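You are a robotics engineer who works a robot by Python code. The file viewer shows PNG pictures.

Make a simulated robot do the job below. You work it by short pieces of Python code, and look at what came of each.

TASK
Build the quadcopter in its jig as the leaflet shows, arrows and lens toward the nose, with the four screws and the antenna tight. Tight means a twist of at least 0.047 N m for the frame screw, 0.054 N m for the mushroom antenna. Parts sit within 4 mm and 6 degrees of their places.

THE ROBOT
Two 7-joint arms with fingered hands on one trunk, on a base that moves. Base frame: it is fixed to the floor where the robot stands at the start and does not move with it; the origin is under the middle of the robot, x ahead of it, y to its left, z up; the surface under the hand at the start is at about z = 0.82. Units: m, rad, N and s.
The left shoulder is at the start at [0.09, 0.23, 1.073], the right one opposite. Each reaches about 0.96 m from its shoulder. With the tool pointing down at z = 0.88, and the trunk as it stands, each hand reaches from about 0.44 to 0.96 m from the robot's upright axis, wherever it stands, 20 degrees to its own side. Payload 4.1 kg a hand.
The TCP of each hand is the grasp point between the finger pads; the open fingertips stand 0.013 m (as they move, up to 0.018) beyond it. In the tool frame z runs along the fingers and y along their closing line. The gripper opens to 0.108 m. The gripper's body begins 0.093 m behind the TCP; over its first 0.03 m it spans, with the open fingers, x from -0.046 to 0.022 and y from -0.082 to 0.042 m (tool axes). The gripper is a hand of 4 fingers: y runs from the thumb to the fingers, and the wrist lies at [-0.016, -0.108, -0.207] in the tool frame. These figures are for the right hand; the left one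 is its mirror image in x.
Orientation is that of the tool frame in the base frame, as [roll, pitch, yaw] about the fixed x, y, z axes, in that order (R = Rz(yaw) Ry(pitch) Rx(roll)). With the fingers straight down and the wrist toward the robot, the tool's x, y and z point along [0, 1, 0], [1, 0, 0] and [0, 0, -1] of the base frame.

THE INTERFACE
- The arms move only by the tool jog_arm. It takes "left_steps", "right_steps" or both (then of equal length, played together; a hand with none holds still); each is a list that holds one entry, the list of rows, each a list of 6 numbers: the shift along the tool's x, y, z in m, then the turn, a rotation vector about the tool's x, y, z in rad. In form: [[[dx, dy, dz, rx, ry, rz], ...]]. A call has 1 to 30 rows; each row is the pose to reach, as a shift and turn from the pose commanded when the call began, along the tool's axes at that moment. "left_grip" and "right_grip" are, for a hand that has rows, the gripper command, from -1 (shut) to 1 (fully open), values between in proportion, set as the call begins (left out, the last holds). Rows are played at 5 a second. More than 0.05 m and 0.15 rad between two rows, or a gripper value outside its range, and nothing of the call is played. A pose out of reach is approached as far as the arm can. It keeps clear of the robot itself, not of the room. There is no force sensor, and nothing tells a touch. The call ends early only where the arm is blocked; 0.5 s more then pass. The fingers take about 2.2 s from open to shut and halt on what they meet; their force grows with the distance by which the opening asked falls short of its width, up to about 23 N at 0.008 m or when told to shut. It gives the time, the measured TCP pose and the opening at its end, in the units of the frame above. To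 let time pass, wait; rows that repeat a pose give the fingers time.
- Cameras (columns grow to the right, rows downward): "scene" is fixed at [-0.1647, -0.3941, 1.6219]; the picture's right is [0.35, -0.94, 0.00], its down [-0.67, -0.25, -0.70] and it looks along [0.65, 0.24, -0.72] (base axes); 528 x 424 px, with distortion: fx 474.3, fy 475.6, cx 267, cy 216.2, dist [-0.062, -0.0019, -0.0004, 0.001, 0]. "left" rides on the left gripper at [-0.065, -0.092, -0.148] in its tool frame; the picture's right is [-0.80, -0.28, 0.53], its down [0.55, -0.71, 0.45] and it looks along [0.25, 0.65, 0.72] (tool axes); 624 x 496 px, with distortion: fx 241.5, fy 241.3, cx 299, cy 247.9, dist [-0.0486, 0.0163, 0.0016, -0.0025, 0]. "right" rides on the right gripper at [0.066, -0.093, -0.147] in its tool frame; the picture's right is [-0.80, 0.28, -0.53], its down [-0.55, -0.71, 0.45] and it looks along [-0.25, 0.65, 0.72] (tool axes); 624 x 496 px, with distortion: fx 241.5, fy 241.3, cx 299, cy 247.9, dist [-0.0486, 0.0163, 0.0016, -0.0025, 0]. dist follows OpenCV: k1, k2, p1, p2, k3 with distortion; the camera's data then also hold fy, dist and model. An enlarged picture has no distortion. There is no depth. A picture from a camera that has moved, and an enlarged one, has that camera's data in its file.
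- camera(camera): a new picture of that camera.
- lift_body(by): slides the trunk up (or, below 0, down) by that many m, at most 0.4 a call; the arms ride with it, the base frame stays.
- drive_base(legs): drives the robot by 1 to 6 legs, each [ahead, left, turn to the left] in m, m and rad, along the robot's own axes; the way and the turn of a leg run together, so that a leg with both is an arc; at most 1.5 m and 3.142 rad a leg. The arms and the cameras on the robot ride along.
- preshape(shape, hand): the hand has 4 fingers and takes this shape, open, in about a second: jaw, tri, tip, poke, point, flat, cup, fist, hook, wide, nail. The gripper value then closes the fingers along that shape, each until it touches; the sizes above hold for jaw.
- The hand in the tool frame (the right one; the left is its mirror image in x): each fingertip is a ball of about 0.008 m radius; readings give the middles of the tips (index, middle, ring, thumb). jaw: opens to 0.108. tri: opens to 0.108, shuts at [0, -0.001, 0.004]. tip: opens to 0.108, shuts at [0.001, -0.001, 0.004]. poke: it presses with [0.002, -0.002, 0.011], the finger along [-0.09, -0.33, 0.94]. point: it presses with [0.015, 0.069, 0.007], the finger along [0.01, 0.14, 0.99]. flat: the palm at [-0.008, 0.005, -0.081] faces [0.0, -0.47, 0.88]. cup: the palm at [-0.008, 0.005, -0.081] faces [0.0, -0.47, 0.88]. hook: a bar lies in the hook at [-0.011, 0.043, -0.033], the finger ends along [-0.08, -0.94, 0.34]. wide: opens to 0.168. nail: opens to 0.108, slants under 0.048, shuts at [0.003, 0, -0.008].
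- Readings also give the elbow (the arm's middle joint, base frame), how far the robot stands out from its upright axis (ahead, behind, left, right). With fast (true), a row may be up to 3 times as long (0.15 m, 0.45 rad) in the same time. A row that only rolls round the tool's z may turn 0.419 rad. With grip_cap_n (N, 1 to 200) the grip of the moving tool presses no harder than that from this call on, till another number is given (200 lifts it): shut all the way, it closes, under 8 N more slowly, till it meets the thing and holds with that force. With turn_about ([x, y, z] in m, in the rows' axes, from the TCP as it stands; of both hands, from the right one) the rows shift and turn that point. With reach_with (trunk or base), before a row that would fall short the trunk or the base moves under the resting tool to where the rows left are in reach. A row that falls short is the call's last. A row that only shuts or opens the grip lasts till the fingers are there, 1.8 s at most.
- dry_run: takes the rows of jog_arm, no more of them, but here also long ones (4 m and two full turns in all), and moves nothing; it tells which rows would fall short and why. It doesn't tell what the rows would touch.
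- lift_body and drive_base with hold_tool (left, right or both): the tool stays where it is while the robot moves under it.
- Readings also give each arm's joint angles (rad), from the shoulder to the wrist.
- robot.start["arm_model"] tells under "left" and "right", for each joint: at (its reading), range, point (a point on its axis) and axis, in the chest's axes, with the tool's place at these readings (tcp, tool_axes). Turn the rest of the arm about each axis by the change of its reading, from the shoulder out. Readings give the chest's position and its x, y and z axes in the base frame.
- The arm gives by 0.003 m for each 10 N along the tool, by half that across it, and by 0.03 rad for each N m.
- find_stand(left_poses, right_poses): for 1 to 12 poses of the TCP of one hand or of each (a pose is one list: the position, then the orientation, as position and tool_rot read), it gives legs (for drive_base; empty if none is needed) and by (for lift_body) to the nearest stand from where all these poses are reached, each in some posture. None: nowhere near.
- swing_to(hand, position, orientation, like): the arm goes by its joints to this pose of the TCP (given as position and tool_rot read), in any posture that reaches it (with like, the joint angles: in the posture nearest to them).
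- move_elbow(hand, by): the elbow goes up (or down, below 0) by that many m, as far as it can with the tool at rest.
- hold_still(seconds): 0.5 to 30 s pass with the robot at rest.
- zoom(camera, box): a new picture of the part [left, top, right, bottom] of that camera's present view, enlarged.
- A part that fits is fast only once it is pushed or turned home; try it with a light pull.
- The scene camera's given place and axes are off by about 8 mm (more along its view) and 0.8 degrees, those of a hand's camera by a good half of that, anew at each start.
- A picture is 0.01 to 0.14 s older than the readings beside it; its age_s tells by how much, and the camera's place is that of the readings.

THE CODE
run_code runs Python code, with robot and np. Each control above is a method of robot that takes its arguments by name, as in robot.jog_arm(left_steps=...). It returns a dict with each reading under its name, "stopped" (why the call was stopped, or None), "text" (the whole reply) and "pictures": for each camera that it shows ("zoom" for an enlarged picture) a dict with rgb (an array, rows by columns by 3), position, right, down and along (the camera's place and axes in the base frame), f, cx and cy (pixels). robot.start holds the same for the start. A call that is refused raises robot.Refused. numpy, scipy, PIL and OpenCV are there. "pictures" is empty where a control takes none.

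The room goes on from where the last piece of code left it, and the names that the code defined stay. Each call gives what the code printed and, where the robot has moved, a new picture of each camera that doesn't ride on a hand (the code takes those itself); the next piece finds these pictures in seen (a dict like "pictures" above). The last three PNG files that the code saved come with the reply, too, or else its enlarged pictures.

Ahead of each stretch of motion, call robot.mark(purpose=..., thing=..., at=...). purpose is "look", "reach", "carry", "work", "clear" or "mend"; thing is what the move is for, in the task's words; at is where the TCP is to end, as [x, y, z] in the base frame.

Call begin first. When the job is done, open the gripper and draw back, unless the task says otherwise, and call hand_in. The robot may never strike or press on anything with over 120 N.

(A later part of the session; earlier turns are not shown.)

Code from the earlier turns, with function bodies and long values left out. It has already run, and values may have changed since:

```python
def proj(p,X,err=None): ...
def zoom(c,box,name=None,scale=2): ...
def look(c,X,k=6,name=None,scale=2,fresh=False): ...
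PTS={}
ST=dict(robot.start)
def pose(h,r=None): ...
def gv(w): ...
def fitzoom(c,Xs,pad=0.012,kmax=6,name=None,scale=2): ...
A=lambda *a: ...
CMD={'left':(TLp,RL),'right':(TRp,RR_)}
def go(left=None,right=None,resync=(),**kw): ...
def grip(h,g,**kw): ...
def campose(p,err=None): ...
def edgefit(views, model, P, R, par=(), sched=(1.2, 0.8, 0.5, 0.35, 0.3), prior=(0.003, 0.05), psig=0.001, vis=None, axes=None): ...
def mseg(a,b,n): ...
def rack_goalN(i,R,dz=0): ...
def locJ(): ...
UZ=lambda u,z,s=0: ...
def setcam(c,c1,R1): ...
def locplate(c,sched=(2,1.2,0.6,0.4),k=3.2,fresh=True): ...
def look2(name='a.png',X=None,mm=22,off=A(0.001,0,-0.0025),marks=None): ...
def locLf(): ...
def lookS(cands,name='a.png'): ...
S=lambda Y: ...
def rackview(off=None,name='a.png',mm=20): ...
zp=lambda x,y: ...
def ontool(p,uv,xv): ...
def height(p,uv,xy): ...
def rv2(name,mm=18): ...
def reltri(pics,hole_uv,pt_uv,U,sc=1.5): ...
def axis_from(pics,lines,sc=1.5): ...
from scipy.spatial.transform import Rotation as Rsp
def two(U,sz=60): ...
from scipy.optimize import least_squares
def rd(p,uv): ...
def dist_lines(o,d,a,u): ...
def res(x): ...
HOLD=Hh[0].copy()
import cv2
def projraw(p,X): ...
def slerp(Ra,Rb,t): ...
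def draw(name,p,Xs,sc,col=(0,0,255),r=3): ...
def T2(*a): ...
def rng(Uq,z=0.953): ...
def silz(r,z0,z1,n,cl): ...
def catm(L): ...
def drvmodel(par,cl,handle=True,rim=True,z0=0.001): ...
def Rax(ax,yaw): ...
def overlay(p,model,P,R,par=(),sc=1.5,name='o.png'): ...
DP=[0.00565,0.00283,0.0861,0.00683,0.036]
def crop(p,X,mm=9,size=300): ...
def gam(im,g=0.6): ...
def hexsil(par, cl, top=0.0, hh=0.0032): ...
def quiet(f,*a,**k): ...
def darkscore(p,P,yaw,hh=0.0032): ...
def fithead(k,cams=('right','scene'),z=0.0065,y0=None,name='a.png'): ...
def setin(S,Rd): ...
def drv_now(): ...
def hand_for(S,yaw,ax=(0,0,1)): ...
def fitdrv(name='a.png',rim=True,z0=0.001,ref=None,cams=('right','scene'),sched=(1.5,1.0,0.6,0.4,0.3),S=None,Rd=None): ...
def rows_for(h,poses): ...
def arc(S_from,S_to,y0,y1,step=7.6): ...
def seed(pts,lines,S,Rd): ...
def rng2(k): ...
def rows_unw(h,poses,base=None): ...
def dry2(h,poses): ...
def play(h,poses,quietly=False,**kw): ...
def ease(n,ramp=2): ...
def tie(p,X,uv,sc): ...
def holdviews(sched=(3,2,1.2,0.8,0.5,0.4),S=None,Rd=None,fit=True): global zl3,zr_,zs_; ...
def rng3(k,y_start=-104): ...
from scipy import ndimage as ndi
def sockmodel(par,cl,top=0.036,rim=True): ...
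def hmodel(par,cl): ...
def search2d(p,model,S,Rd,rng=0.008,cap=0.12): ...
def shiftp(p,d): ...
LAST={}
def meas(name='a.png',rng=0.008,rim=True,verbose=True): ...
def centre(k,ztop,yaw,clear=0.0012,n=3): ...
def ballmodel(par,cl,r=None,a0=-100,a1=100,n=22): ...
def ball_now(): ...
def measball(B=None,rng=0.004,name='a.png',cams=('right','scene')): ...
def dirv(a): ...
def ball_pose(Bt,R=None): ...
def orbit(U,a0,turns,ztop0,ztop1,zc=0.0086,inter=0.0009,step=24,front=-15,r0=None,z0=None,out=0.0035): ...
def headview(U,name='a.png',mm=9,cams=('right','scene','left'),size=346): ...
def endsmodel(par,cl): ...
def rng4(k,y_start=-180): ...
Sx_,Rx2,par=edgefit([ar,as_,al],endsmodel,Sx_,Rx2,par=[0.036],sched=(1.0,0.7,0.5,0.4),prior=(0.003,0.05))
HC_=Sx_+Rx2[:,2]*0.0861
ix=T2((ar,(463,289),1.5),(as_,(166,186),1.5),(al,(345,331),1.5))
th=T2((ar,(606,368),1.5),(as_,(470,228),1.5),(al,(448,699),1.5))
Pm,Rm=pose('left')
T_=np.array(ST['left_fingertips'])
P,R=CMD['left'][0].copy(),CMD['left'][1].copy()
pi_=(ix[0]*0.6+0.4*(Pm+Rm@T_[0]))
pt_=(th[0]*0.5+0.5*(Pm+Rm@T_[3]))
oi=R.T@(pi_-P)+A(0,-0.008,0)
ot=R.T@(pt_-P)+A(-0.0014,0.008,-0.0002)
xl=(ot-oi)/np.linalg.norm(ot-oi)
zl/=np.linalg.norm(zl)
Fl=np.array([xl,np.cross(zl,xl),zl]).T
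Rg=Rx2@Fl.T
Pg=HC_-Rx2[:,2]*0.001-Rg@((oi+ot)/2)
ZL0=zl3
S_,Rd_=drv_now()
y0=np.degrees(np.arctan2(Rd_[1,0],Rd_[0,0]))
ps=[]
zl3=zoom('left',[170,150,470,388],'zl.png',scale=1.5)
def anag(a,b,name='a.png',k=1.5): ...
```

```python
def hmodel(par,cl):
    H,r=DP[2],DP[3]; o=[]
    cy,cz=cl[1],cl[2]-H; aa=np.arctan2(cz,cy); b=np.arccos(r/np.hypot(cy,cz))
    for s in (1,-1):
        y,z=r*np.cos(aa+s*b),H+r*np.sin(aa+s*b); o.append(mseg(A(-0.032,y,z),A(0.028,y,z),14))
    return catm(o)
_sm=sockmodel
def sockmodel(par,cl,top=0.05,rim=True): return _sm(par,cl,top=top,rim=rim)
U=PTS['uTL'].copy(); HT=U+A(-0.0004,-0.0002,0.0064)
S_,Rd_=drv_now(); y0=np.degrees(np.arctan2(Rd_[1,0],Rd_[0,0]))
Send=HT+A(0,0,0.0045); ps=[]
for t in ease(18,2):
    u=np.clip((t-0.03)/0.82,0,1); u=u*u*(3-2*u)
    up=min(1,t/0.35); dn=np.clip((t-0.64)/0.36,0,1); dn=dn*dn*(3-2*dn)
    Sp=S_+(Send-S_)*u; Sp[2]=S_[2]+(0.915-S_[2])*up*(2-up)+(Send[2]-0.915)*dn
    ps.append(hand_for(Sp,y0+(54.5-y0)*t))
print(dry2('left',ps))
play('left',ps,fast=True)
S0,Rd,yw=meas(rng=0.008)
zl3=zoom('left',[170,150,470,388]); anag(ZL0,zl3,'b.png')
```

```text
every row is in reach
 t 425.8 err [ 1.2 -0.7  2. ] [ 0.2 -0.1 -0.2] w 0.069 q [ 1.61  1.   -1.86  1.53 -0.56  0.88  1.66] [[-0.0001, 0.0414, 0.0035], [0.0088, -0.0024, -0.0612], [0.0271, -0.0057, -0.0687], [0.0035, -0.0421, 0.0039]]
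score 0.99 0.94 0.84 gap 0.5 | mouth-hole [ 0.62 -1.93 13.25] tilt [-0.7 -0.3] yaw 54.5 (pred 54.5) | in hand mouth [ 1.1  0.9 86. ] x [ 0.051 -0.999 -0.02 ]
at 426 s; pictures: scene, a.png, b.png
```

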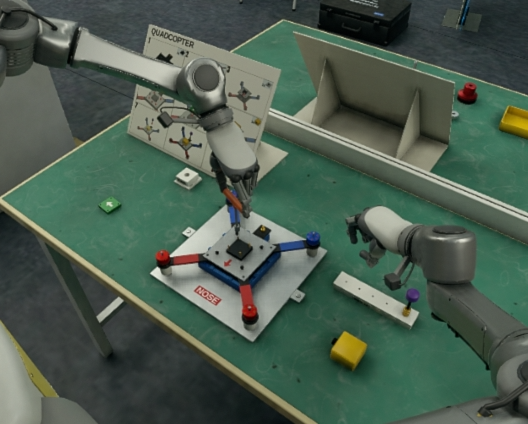

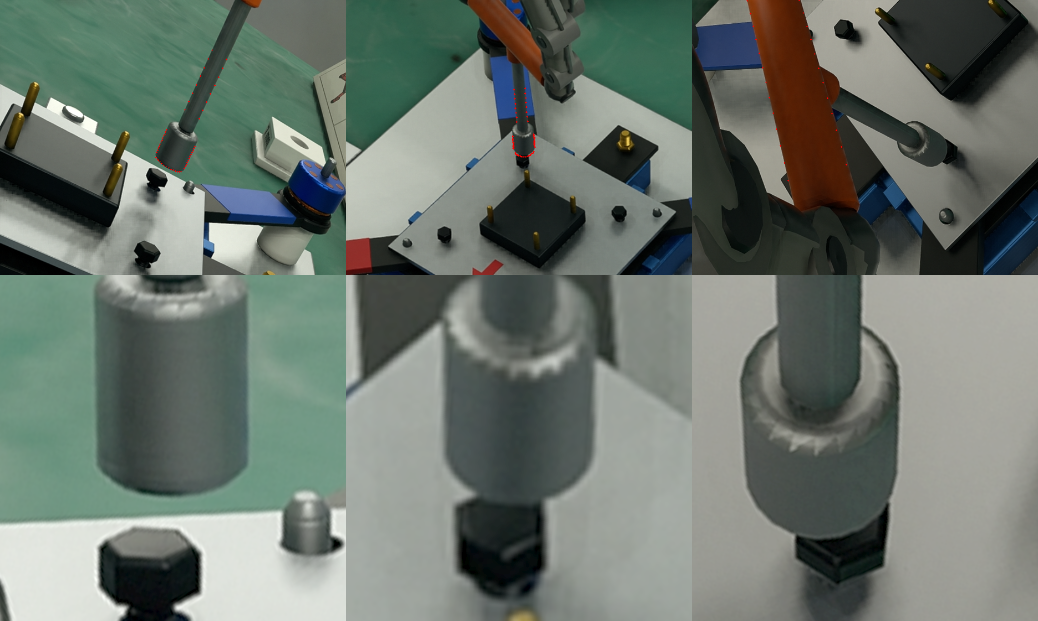

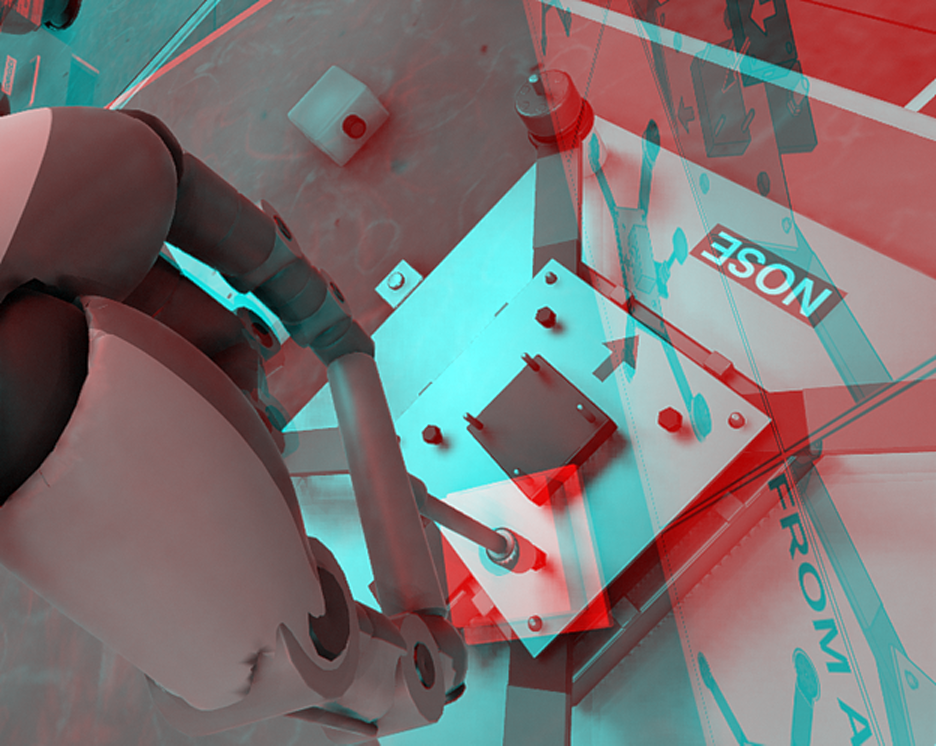

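```python
def hexsil2(par,cl):
    hh,ch,Rc=par if len(par) else HP
    Rt=Rc-ch
    V=np.array([A(r*np.cos(k*np.pi/3),r*np.sin(k*np.pi/3),z) for r,z in ((Rt,0),(Rc,-ch),(Rc,-hh)) for k in range(6)])
    V0=np.array([A(r*np.cos(k*np.pi/3),r*np.sin(k*np.pi/3),z) for r,z in ((0.0035,0),(0.004,-0.0005),(0.004,-0.0034)) for k in range(6)])
    v=-cl/np.linalg.norm(cl); e=np.cross(v,A(0,0,1)); e/=np.linalg.norm(e); u=np.cross(e,v)
    from scipy.spatial import ConvexHull
    h=ConvexHull(np.c_[V0@e,V0@u]).vertices; o=[]
    for i,j in zip(h,np.roll(h,-1)):
        L=np.hypot((V0[i]-V0[j])@e,(V0[i]-V0[j])@u); n=int(L/0.0006)
        if n>=1:
            M,T=mseg(V[i],V[j],n+1); M0,_=mseg(V0[i],V0[j],n+1)
            keep=~((M0[:,2]<-0.0033)&(np.abs(M0@e)<0.0028))
            o.append((M[keep],T[keep]))
    return catm(o)
def fitvert(vs,model,P,yaw,par=(),sched=(0.7,0.5,0.35,0.25),freepar=False):
    P=P.copy(); par=np.array(par,float)
    Ls=[ndi.gaussian_filter(np.log(p['rgb'].astype(np.float32)+12),(1.0,1.0,0)) for p in vs]
    for sw in sched:
        obs=[]; R=Rsp.from_euler('z',yaw,degrees=True).as_matrix()
        for p,L in zip(vs,Ls):
            c=campose(p)[0]; cl=R.T@(c-P); M,T=model(par,cl); X=M@R.T+P; uv=proj(p,X); t=proj(p,X+T@R.T*1e-4)-uv; t/=np.linalg.norm(t,axis=1)[:,None]; n=np.c_[-t[:,1],t[:,0]]
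            n*=np.sign(((uv-uv.mean(0))*n).sum(1))[:,None]
            k=p['f']/((P-c)@np.array(p['along']))/1000; s=np.arange(-2*sw*k,2*sw*k+0.01,0.25)
            q=(uv[:,None]+s[None,:,None]*n[:,None]).astype(np.float32); prof=np.exp(cv2.remap(L,q[...,0],q[...,1],cv2.INTER_LINEAR)).mean(2)
            g=np.gradient(prof,axis=1)*np.exp(-(s/(sw*k))**2/2); i=g.argmax(1); ok=g.max(1)>0.35*np.median(g.max(1))
            obs.append((p,cl,uv+s[i][:,None]*n,n,ok,k))
        def res(x):
            Rn=Rsp.from_euler('z',yaw+x[3],degrees=True).as_matrix(); pr=par+x[4:]/1000 if freepar else par; out=[x[:3]/30]
            for p,cl,e,n,ok,k in obs:
                M,_=model(pr,cl); out.append((((proj(p,M@Rn.T+P+x[:3]/1000)-e)*n).sum(1)/k)[ok])
            return np.concatenate(out)
        r=least_squares(res,np.zeros(4+(len(par) if freepar else 0)),loss='cauchy',f_scale=0.08,diff_step=None)
        P=P+r.x[:3]/1000; yaw+=r.x[3]
        if freepar: par=par+r.x[4:]/1000
    return P,yaw%60,par,np.mean(np.minimum(np.abs(r.fun[3:]),0.3))
HP=[0.0034,0.0005,0.00404]
for k,y in (('uTR',53),('uNR',17),('uNL',23)):
    X=PTS[k]+A(0,0,0.0066); vs=[look(c,X,6) for c in ('right','scene')]
    P_,y_,pr,e=fitvert(vs,hexsil2,X,y,par=HP,freepar=True); print(k,((P_-PTS[k])*1000).round(2),round(y_,1),pr*1000,round(e,3))
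```

```text
uTR [-0.63 -0.49  7.71] 48.4 [3.8361 0.2119 4.0392] 0.039
uNR [-0.28 -0.22  6.77] 13.5 [ 3.312  -0.7685  4.0087] 0.043
uNL [-0.55 -0.79  6.47] 22.8 [ 3.0531 -1.6925  4.0283] 0.042
at 426 s; pictures: 2310_zoom.png, 2311_zoom.png, 2312_zoom.png
```

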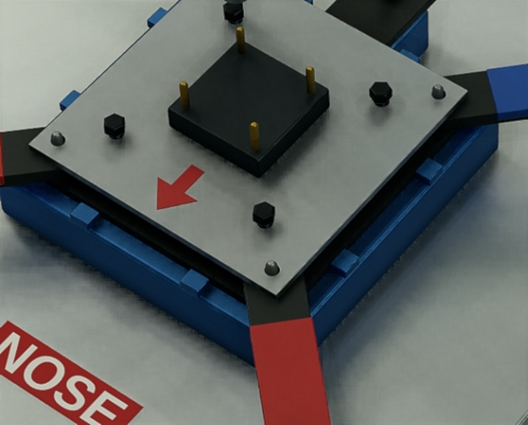

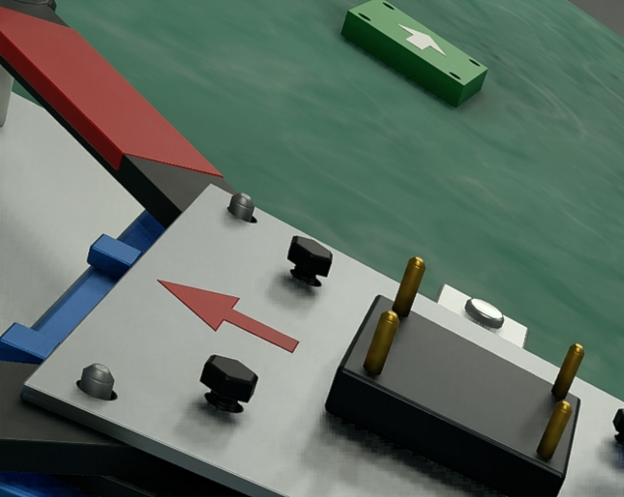

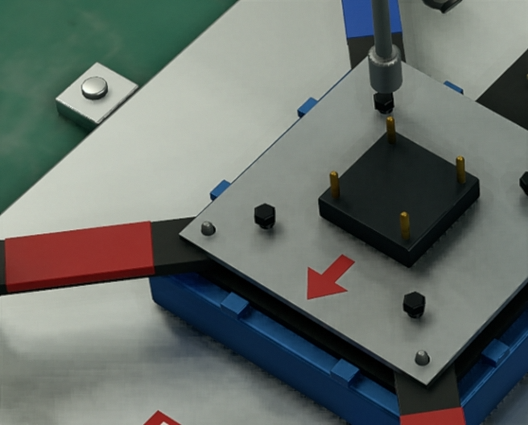

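```python
HP=[0.0035,0.0005,0.00404]
HS={}
def head(k,z=None,y=None,cams=('right','scene'),wide=False):
    z=HS[k]['z'] if z is None else z; X=PTS[k]+A(-0.0003,-0.0002,z); vs=[look(c,X,6) for c in cams]; best=None
    ys=(0,15,30,45) if y is None else (y-8,y+8)
    for zz in ((0,) if not wide else (-0.0012,-0.0006,0,0.0006)):
        for yy in ys:
            r=fitvert(vs,hexsil2,X+A(0,0,zz),yy,par=HP)
            if best is None or r[3]<best[3]: best=r
    d=best[0]-PTS[k]; HS[k]=dict(z=d[2],xy=d[:2],yaw=best[1],e=best[3])
    print(k,'head',(d*1000).round(2),'corner %.1f'%best[1],'e %.3f'%best[3])
    ims=[]
    for p in vs:
        q=dict(p); q['rgb']=np.ascontiguousarray(overlay(p,hexsil2,best[0],Rsp.from_euler('z',best[1],degrees=True).as_matrix(),par=HP,sc=1,name=None)[:,:,::-1]); ims+=[gam(crop(p,PTS[k]+A(0,0,0.004),9,260),0.6),gam(crop(q,PTS[k]+A(0,0,0.004),9,260),0.6)]
    return np.hstack(ims)
cv2.imwrite('b.png',np.vstack([head(k,0.0066) for k in ('uTL','uTR','uNR','uNL')]))
setin(S0,Rd)
robot.mark(purpose='work',thing='tail-left screw',at=[float(v) for v in hand_for(HT,54)[0]])
def centre(k,yaw,clear=0.0012,n=3):
    S_,Rd_=drv_now(); y0=np.degrees(np.arctan2(Rd_[1,0],Rd_[0,0])); y0+=360*round((yaw-y0)/360)
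    Tg=PTS[k]+A(*HS[k]['xy'],HS[k]['z']+clear)
    play('left',[hand_for(S_+(Tg-S_)*A(min(1,1.5*t),min(1,1.5*t),t),y0+(yaw-y0)*t,Rd_[:,2]*(1-t)+A(0,0,1)*t) for t in np.arange(1,n+1)/n])
centre('uTL',54.5)
S0,Rd,yw=meas(rng=0.003)
```

```text
uTL head [-1.06 -1.19  7.46] corner 31.2 e 0.060
uTR head [-0.58 -0.44  7.85] corner 48.3 e 0.036
uNR head [-0.22 -0.2   7.47] corner 13.8 e 0.055
uNL head [-0.47 -0.68  7.35] corner 22.5 e 0.068
 t 426.9 err [ 1.4 -0.8  1.5] [ 0.1  0.3 -0.2] w 0.0694 q [ 1.59  1.   -1.85  1.53 -0.55  0.88  1.65] [[-0.0001, 0.0414, 0.0035], [0.0085, -0.0025, -0.0602], [0.0271, -0.0057, -0.0687], [0.0035, -0.0421, 0.0039]]
score 0.97 0.93 0.83 gap 0.2 | mouth-hole [-0.15 -2.38  8.26] tilt [-0.3  0.5] yaw 54.5 (pred 54.5) | in hand mouth [ 1.8  1.2 85.9] x [ 0.051 -0.999 -0.019]
at 427 s; pictures: scene, b.png, a.png
```

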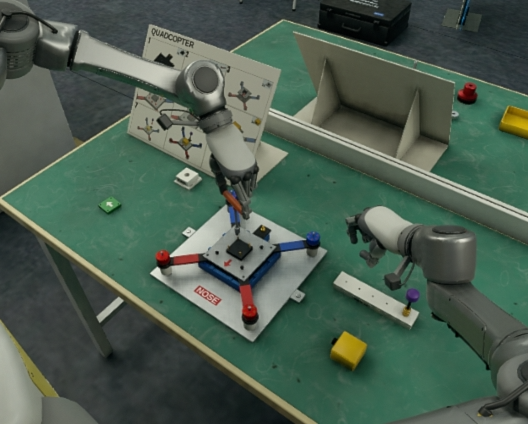

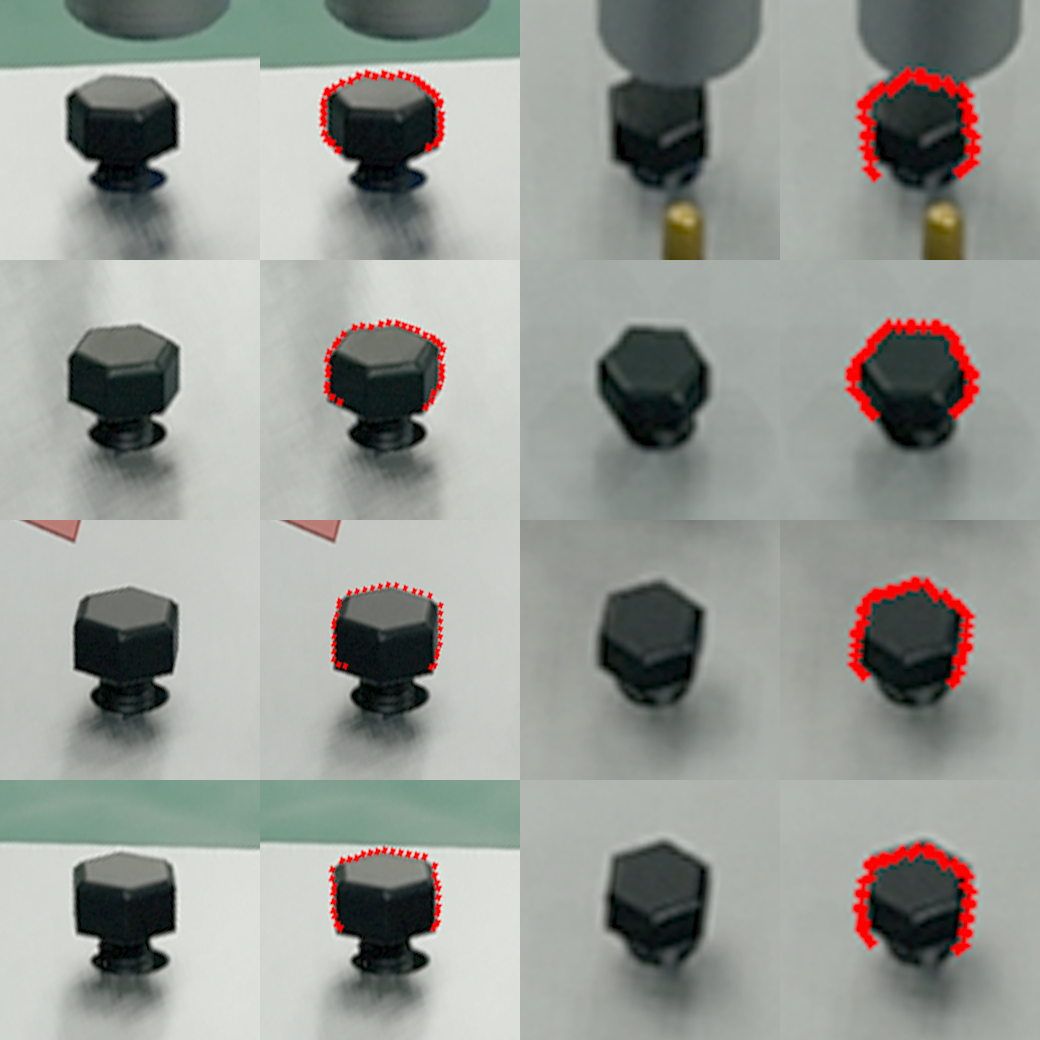

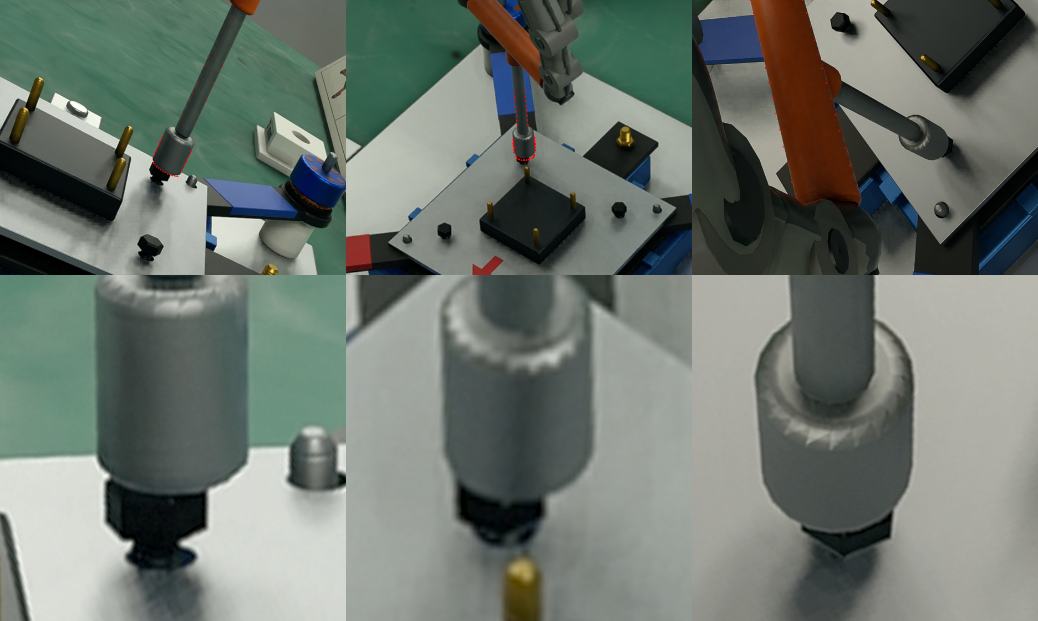

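```python
setin(S0,Rd)
def nud(d,n=1,dyaw=0):
    S_,Rd_=drv_now(); P,R=CMD['left'][0].copy(),CMD['left'][1].copy(); ps=[]
    for t in np.arange(1,n+1)/n:
        Q=Rsp.from_euler('z',dyaw*t,degrees=True).as_matrix(); ps.append((S_+np.array(d)*t+Q@(P-S_),Q@R))
    return play('left',ps)
d=PTS['uTL']+A(*HS['uTL']['xy'],0)-S0; d[2]=0; print(d*1000)
nud(d,2,dyaw=2)
S0,Rd,yw=meas(rng=0.003)
```

```text
[-0.9051  1.1898  0.    ]
 t 427.8 err [ 2.3 -1.3  2.5] [ 0.   0.2 -0. ] w 0.0672 q [ 1.59  1.01 -1.86  1.55 -0.55  0.85  1.68] [[-0.0001, 0.0414, 0.0035], [0.0091, -0.0032, -0.0619], [0.026, -0.0048, -0.0703], [0.0045, -0.042, 0.0016]]
score 0.99 0.92 0.83 gap 0.6 | mouth-hole [-0.65 -0.6   8.93] tilt [-0.4  0.1] yaw 56.0 (pred 56.5) | in hand mouth [ 0.9  0.3 86.2] x [ 0.055 -0.998 -0.026]
at 428 s; pictures: scene, a.png
```

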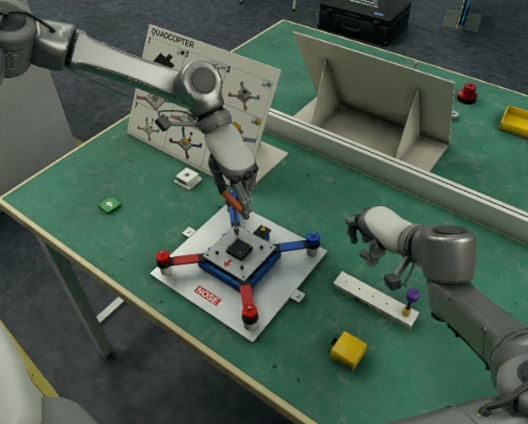

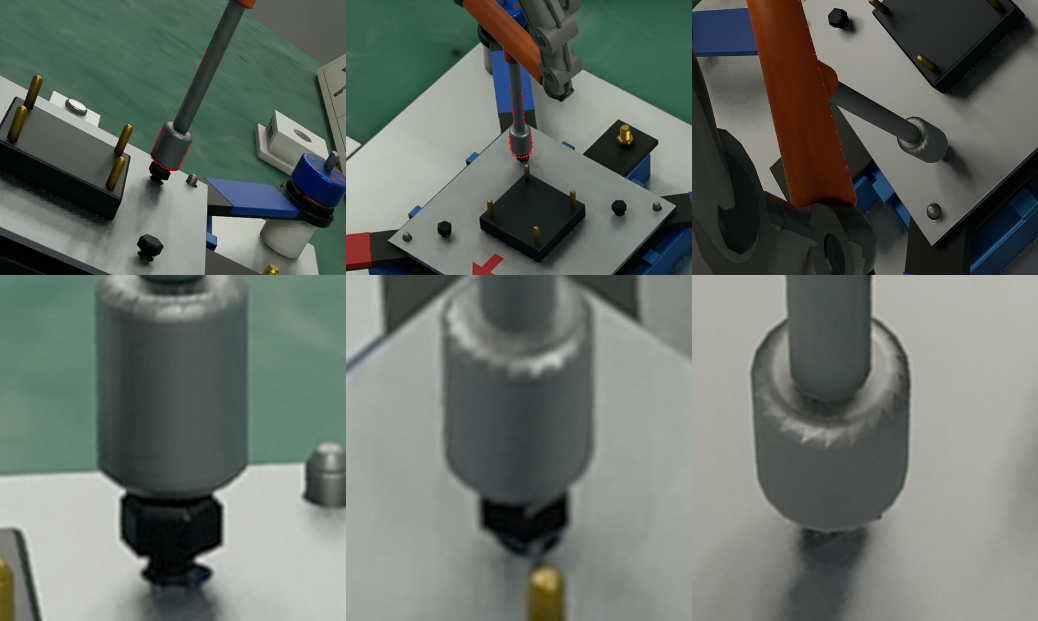

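```python
setin(S0,Rd)
nud(A(-0.0002,-0.0004,-0.0050),4)
S0,Rd,yw=meas(rng=0.004)
```

```text
t 429.1 err [ 0.6 -0.4  1.7] [ 0.   0.2 -0. ] w 0.069 q [ 1.58  1.   -1.86  1.54 -0.55  0.85  1.67] [[-0.0002, 0.0424, 0.0032], [0.0099, -0.0021, -0.06], [0.0267, -0.0063, -0.0675], [0.0037, -0.0431, 0.0031]]
score 0.99 0.92 0.84 gap 0.0 | mouth-hole [-0.97 -1.17  3.1 ] tilt [0.2 0.4] yaw 56.5 (pred 56.0) | in hand mouth [ 2.8  0.4 86.3] x [ 0.047 -0.999 -0.016]
at 429 s; pictures: scene, a.png
```

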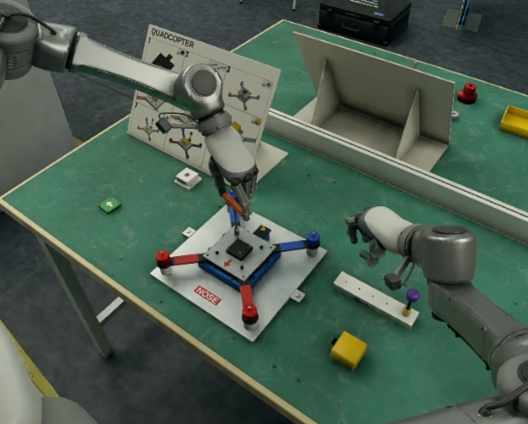

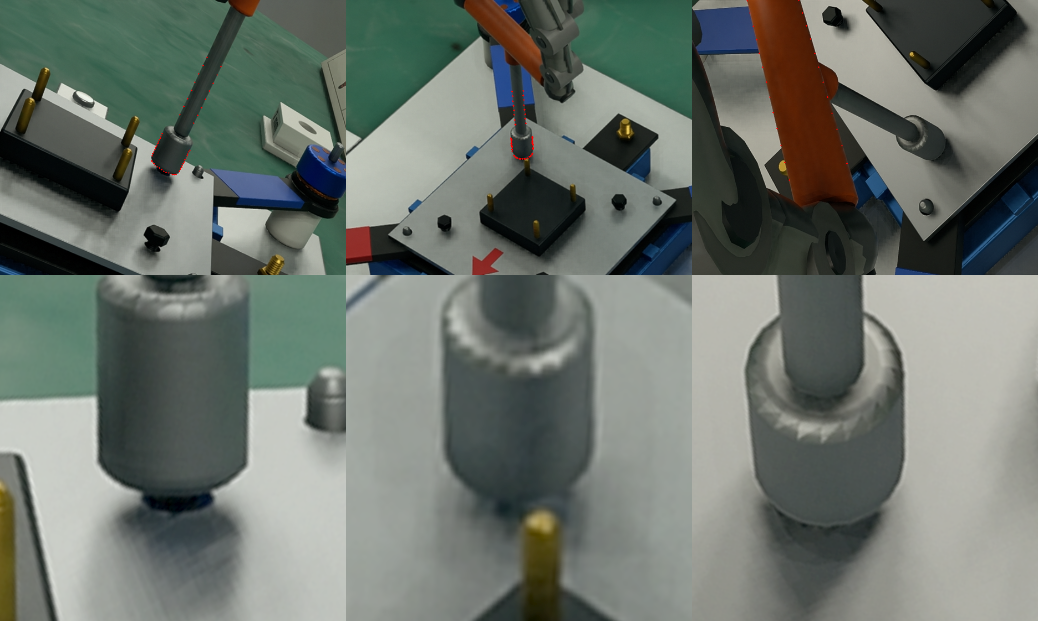

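```python
setin(S0,Rd)
def stroke(k,y0,y1,dz,n=None,ramp=2,fast=True,step=13.):
    S_,Rd_=drv_now(); n=n or int(np.ceil(abs(y1-y0)/step))+ramp
    Sx=PTS[k]+A(-0.0005,-0.0005,0); Sx[2]=S_[2]; ps=[]
    for t in ease(n,min(ramp,n//2)):
        u=min(1,4*t); Sp=S_+(Sx-S_)*u+A(0,0,dz*t)
        ps.append(hand_for(Sp,y0+(y1-y0)*t,Rd_[:,2]*(1-u)+A(0,0,1)*u))
    return play('left',ps,**({'fast':True} if fast else {}))
Ystart=yw
stroke('uTL',yw,-230,-0.0004)
S0,Rd,yw=meas(rng=0.005)
zl3=zoom('left',[170,150,470,388]); anag(ZL0,zl3,'b.png')
```

```text
t 434.6 err [0.7 1.2 2.3] [-0.1  0.1 -0.1] w 0.0681 q [ 1.94  0.98 -2.07  1.93 -2.01  0.52 -1.94] [[-0.0002, 0.0424, 0.0032], [0.0088, -0.0036, -0.0556], [0.0268, -0.0074, -0.0638], [0.0038, -0.0427, 0.0028]]
score 0.83 0.95 0.83 gap 0.2 | mouth-hole [-0.9  -1.19  2.37] tilt [-1.7  0.3] yaw 130.5 (pred 130.0) | in hand mouth [ 1.6  0.8 87.2] x [ 0.04  -0.999  0.005]
at 435 s; pictures: scene, a.png, b.png
```

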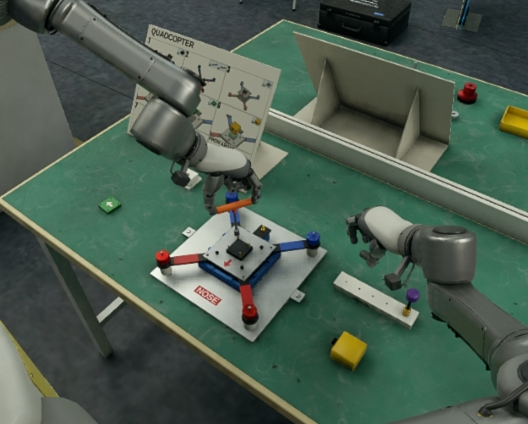

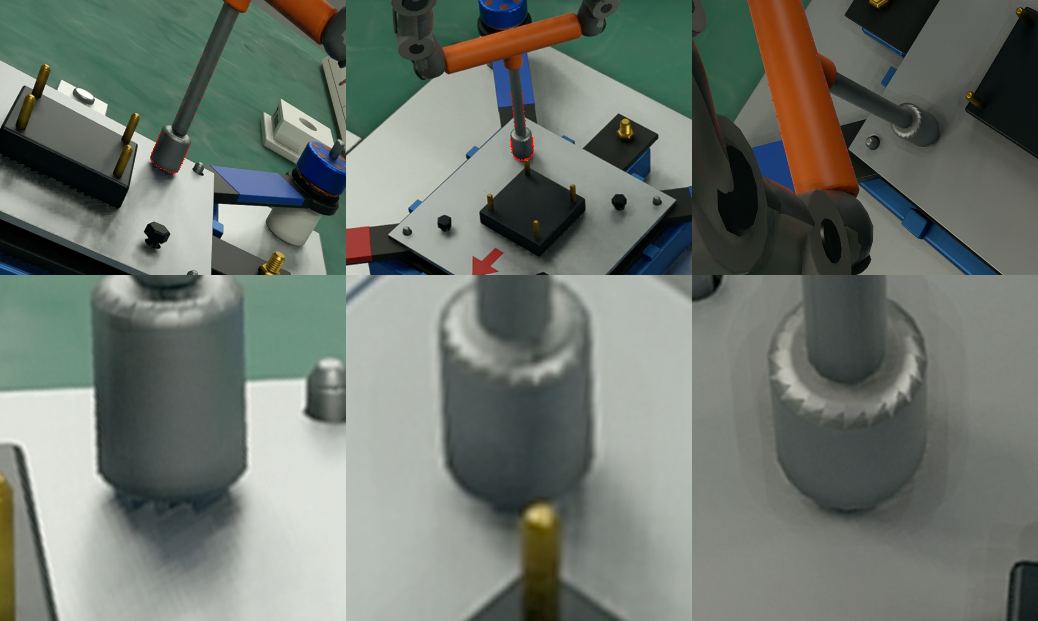

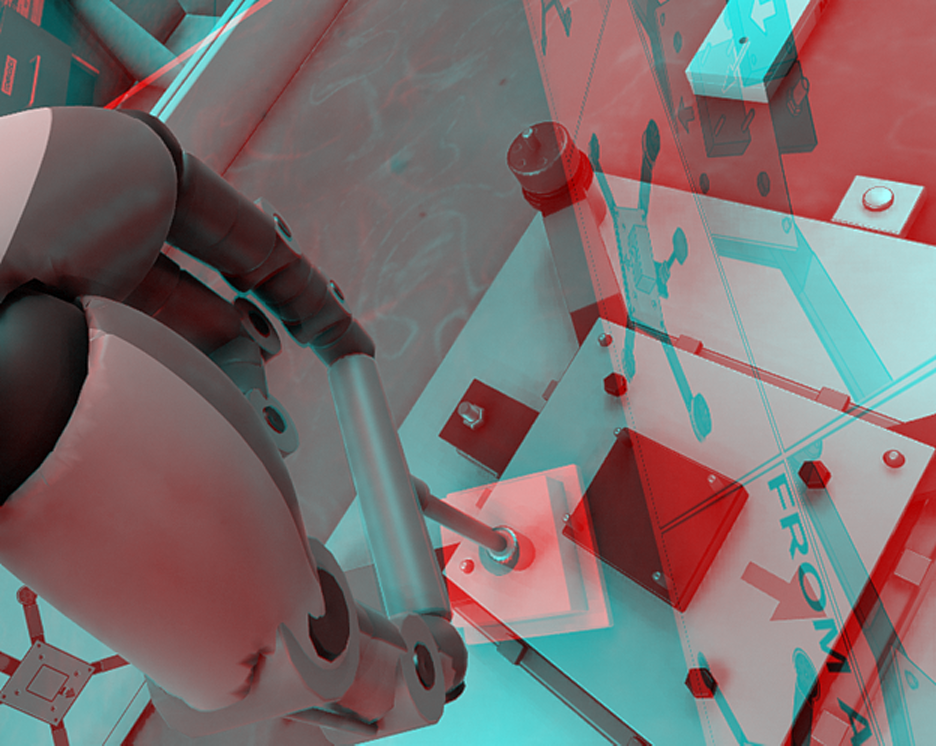

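```python
def rewind(k,y_from,y_to,zend,k2=None,lift=0.010,step=21.,relief=2.):
    S_,Rd_=drv_now(); ps=[]
    for t in (0.3,0.7,1.0): ps.append(hand_for(S_+A(0,0,lift*t),y_from+relief*t))
    k2=k2 or k; Se=PTS[k2]+A(*HS[k2]['xy'],zend); St=S_+A(0,0,lift)
    n=int(np.ceil(abs(y_to-y_from)/step))+2
    for t in ease(n,2):
        u=min(1,t/0.85); u=u*u*(3-2*u); Sp=St+(Se-St)*u
        top=max(St[2],Se[2])+0.002; w=np.clip((t-0.75)/0.25,0,1); Sp[2]=St[2]+(top-St[2])*min(1,4*t)+(Se[2]-top)*w
        ps.append(hand_for(Sp,y_from+relief+(y_to-y_from-relief)*t))
    return play('left',ps,fast=True)
rewind('uTL',-230,72,0.0074+0.0035)
S0,Rd,yw=meas(rng=0.005)
cv2.imwrite('b.png',head('uTL',0.0066,wide=True))
```

```text
t 439.1 err [3.4 0.3 2.8] [ 0.   0.  -0.3] w 0.0681 q [ 1.68  1.06 -1.98  1.67 -0.55  0.61  1.91] [[-0.0002, 0.0424, 0.0032], [0.0088, -0.0036, -0.0556], [0.0268, -0.0074, -0.0638], [0.0038, -0.0427, 0.0028]]
score 0.96 0.94 0.84 gap 0.0 | mouth-hole [-1.17 -1.91  9.24] tilt [-0.7  0.7] yaw 72.5 (pred 72.0) | in hand mouth [ 0.7  2.3 89. ] x [ 0.044 -0.999 -0.008]
uTL head [-1.04 -1.2   6.71] corner 44.1 e 0.055
at 439 s; pictures: scene, a.png, b.png
```

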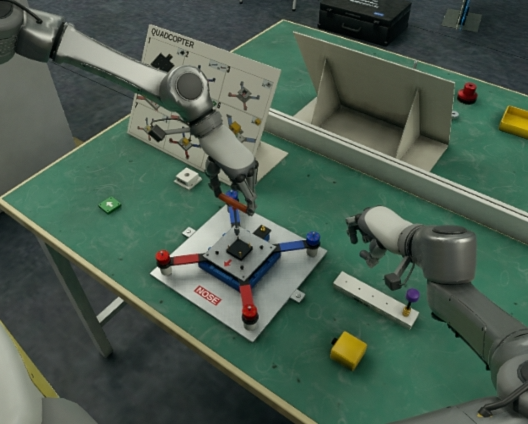

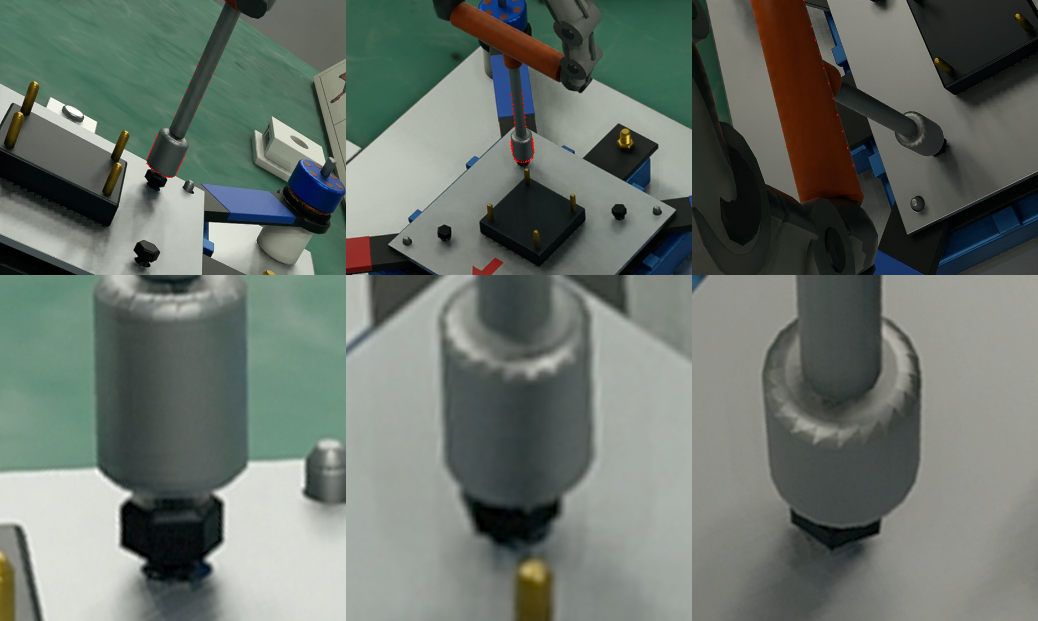

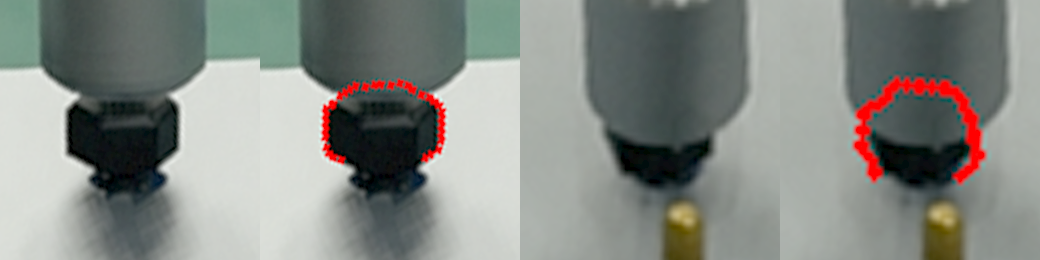

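```python
TURN={'uTL':454.,'uTR':0.,'uNR':0.,'uNL':0.}
def unw(y,ref): return y+360*round((ref-y)/360)
def engage(k,yaw_t,zt=None,maxtry=3):
    global S0,Rd,yw
    H=PTS[k]+A(*HS[k]['xy'],HS[k]['z'])
    for i in range(maxtry):
        d=H-S0; e=np.hypot(d[0],d[1]); setin(S0,Rd); dy=yaw_t-unw(yw,yaw_t)
        if e<0.00095 and abs(dy)<4: break
        d[2]=min(0,d[2]+0.0018); nud(d,2,dyaw=dy); S0,Rd,yw=meas(rng=0.003,name=None)
    else: print('not centred'); return False
    zt=max(HS[k]['z']-0.0040,0.0016) if zt is None else zt
    P,R=CMD['left'][0].copy(),CMD['left'][1].copy(); dz=PTS[k][2]+zt-S0[2]; d[2]=0; ps=[]; n=max(3,int(np.ceil(-dz/0.0016)))
    for i in range(1,n+1):
        u=min(1,i/1.5); Q=Rsp.from_euler('z',dy*u,degrees=True).as_matrix(); ps.append((S0+d*u+A(0,0,dz*i/n)+Q@(P-S0),Q@R))
    play('left',ps); S0,Rd,yw=meas(rng=0.004)
    ok=(S0[2]-PTS[k][2]<zt+0.0009) and np.hypot(*(S0-H)[:2])<0.0009 and min(LAST['score'][:2])>0.7
    print('engaged' if ok else 'NOT engaged'); 
    if ok: setin(S0,Rd)
    return ok
def padview(name='b.png'):
    S,R=LAST['S'],LAST['R']; Hc=S+R[:,2]*0.0861; r=[]
    for c in ('scene','right','left'):
        p=fitzoom(c,np.array([Hc+R[:,0]*0.052,Hc-R[:,0]*0.052,Hc-R[:,2]*0.015]),pad=0.012); r.append(cv2.resize(np.ascontiguousarray(p['rgb'][:,:,::-1]),(346,276),interpolation=cv2.INTER_AREA))
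    return np.hstack(r)
def cycle(k,yend=-230,ynext=72,dz=-0.0004):
    global S0,Rd,yw
    y0=unw(yw,60); stroke(k,y0,yend,dz,step=16.); TURN[k]+=y0-yend-3
    S0,Rd,yw=meas(rng=0.005,name=None); pv=padview()
    H=PTS[k]+A(*HS[k]['xy'],0)
    if np.hypot(*(S0-H)[:2])>0.0012 or abs(unw(yw,yend)-yend)>3: print('CHECK end of stroke'); cv2.imwrite('b.png',pv); return False
    HS[k]['z']-=0.0007*(y0-yend)/360
    rewind(k,yend,ynext,HS[k]['z']+0.0052,step=24.)
    S0,Rd,yw=meas(rng=0.005); zp=HS[k]['z']; hv=head(k,y=(ynext-30)%60); print('predicted z %.2f turned %.0f'%(zp*1000,TURN[k]))
    cv2.imwrite('b.png',np.vstack([pv,hv[:,:1038]])); return True
if engage('uTL',73): cycle('uTL')
```

```text
t 440.4 err [1.6 0.5 0.4] [-0.1 -0.1 -0.4] w 0.0681 q [ 1.67  1.06 -1.98  1.67 -0.55  0.6   1.91] [[-0.0002, 0.0424, 0.0032], [0.0088, -0.0036, -0.0556], [0.0268, -0.0074, -0.0638], [0.0038, -0.0427, 0.0028]]
score 0.99 0.94 0.84 gap 0.1 | mouth-hole [-0.87 -1.23  2.69] tilt [-0.8  0.9] yaw 72.5 (pred 73.0) | in hand mouth [ 2.8  1.8 86.7] x [ 0.054 -0.999 -0.007]
engaged
 t 445.6 err [1.7 0.6 1.4] [-0.2  0.2 -0.4] w 0.0681 q [ 1.95  0.98 -2.08  1.92 -1.96  0.5  -1.97] [[-0.0002, 0.0424, 0.0032], [0.0088, -0.0036, -0.0556], [0.0268, -0.0074, -0.0638], [0.0051, -0.0434, 0.0031]]
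score 0.91 0.94 0.83 gap 1.2 | mouth-hole [-0.86 -1.2   0.48] tilt [-1.1  0.3] yaw 131.0 (pred 130.0) | in hand mouth [ 1.5  0.4 89.5] x [ 0.037 -0.999  0.01 ]
 t 449.6 err [-0.5 -0.7  0.4] [ 0.   0.2 -0.4] w 0.0682 q [ 1.7   1.04 -2.01  1.66 -0.52  0.62  1.9 ] [[-0.0002, 0.0424, 0.0032], [0.0088, -0.0036, -0.0556], [0.0268, -0.0074, -0.0638], [0.0051, -0.0434, 0.0031]]
score 0.97 0.92 0.79 gap 0.2 | mouth-hole [-1.03  0.3   8.42] tilt [-0.5 -0.5] yaw 73.0 (pred 72.0) | in hand mouth [ 3.8 -1.1 89.6] x [ 0.036 -0.999 -0.014]
uTL head [-0.94 -1.19  6.2 ] corner 45.5 e 0.054
predicted z 6.12 turned 753
at 450 s; pictures: scene, a.png, b.png
```

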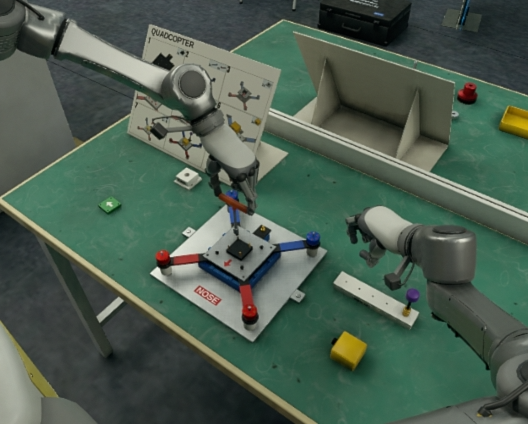

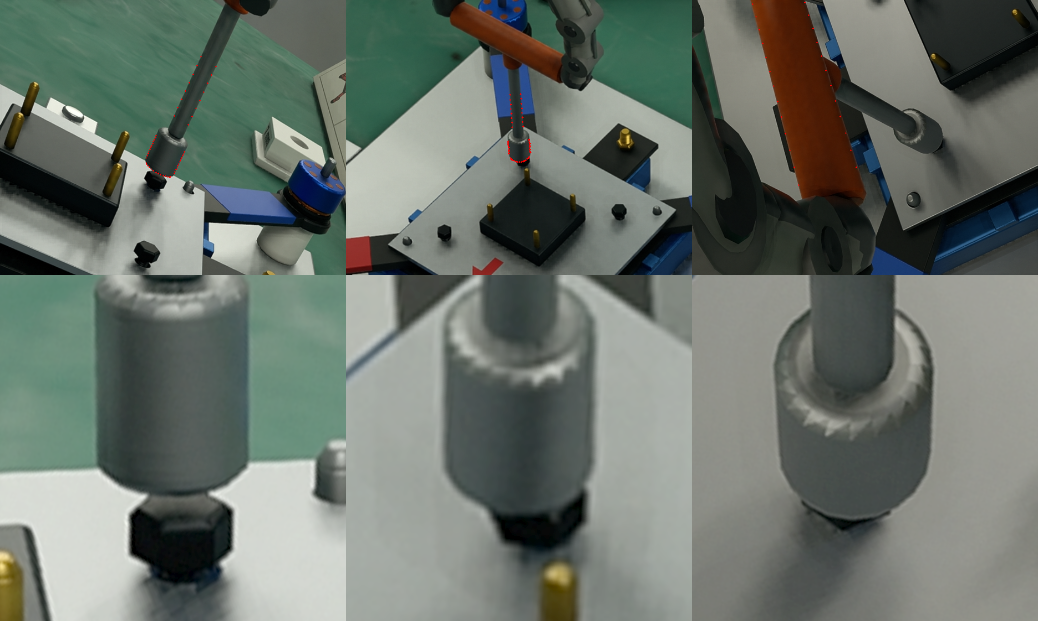

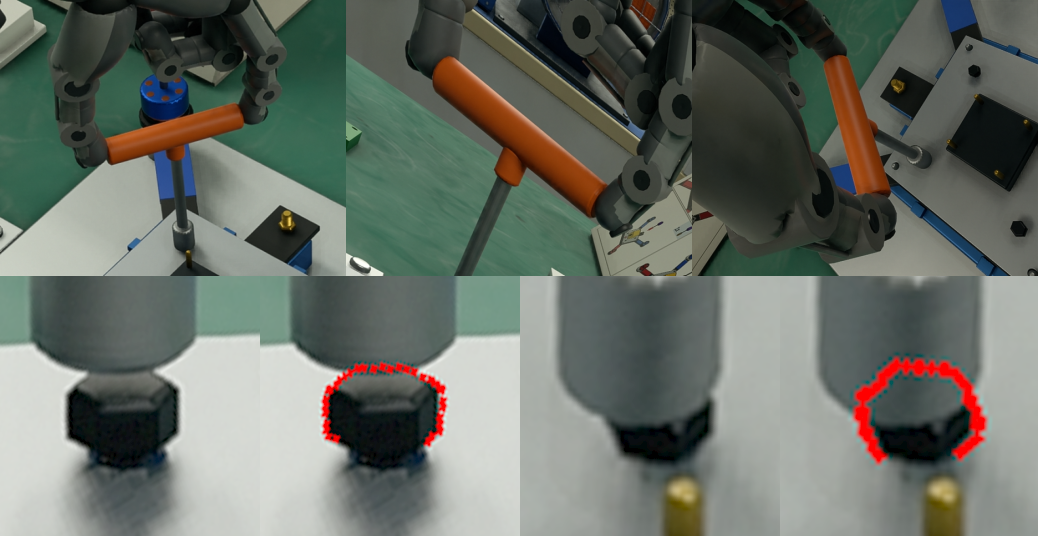

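```python
def inhand_left(ref=None):
    pl=zoom('left',[230,230,400,365]); return pl
def ends(name='a.png'):
    S,R=LAST['S'],LAST['R']; Hc=S+R[:,2]*0.0861
    vs=[fitzoom(c,np.array([Hc+R[:,0]*0.052,Hc-R[:,0]*0.052,S+R[:,2]*0.02]),pad=0.012) for c in ('right','scene')]
    (S2,R2,_),s=quiet(edgefit,vs,endsmodel,S,R,par=[0.0356],sched=(1.5,1.0,0.6,0.4),prior=(0.003,0.03))
    Hc=S2+R2[:,2]*0.0861; Pm,Rm=pose('left'); T_=np.array(ST['left_fingertips'])
    print(s[:50],'mouth',((S2-U)*1000).round(1),'pads by readings',(R2.T@(Pm+Rm@T_[0]-Hc)*1000).round(1),(R2.T@(Pm+Rm@T_[3]-Hc)*1000).round(1))
    rows=[]
    for c in ('right','scene'):
        r=[]
        for sg in (-1,1):
            X=Hc+R2[:,0]*0.040*sg; p=look(c,X,6); im=np.ascontiguousarray(p['rgb'][:,:,::-1]).copy()
            a=proj(p,Hc+R2[:,0]*0.02*sg); b=proj(p,Hc+R2[:,0]*0.058*sg); cv2.line(im,tuple(int(v) for v in a),tuple(int(v) for v in b),(0,255,255),1)
            uv=proj(p,Hc+R2[:,0]*0.0415*sg); cv2.circle(im,(int(uv[0]),int(uv[1])),2,(0,0,255),-1)
            q=dict(p); q['rgb']=im[:,:,::-1]; r.append(gam(crop(q,X,18,400),0.7))
        rows.append(np.hstack(r))
    cv2.imwrite(name,np.vstack(rows))
ends()
zl3=zoom('left',[170,150,470,388]); anag(ZL0,zl3,'b.png')
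```

```text
fit: [('right', 48, 0.07), ('scene', 69, 0.16)] P mouth [-1.2  0.5  9.5] pads by readings [-42.    0.3   0. ] [43.9 -2.5 -1.6]
at 450 s; pictures: a.png, b.png
```

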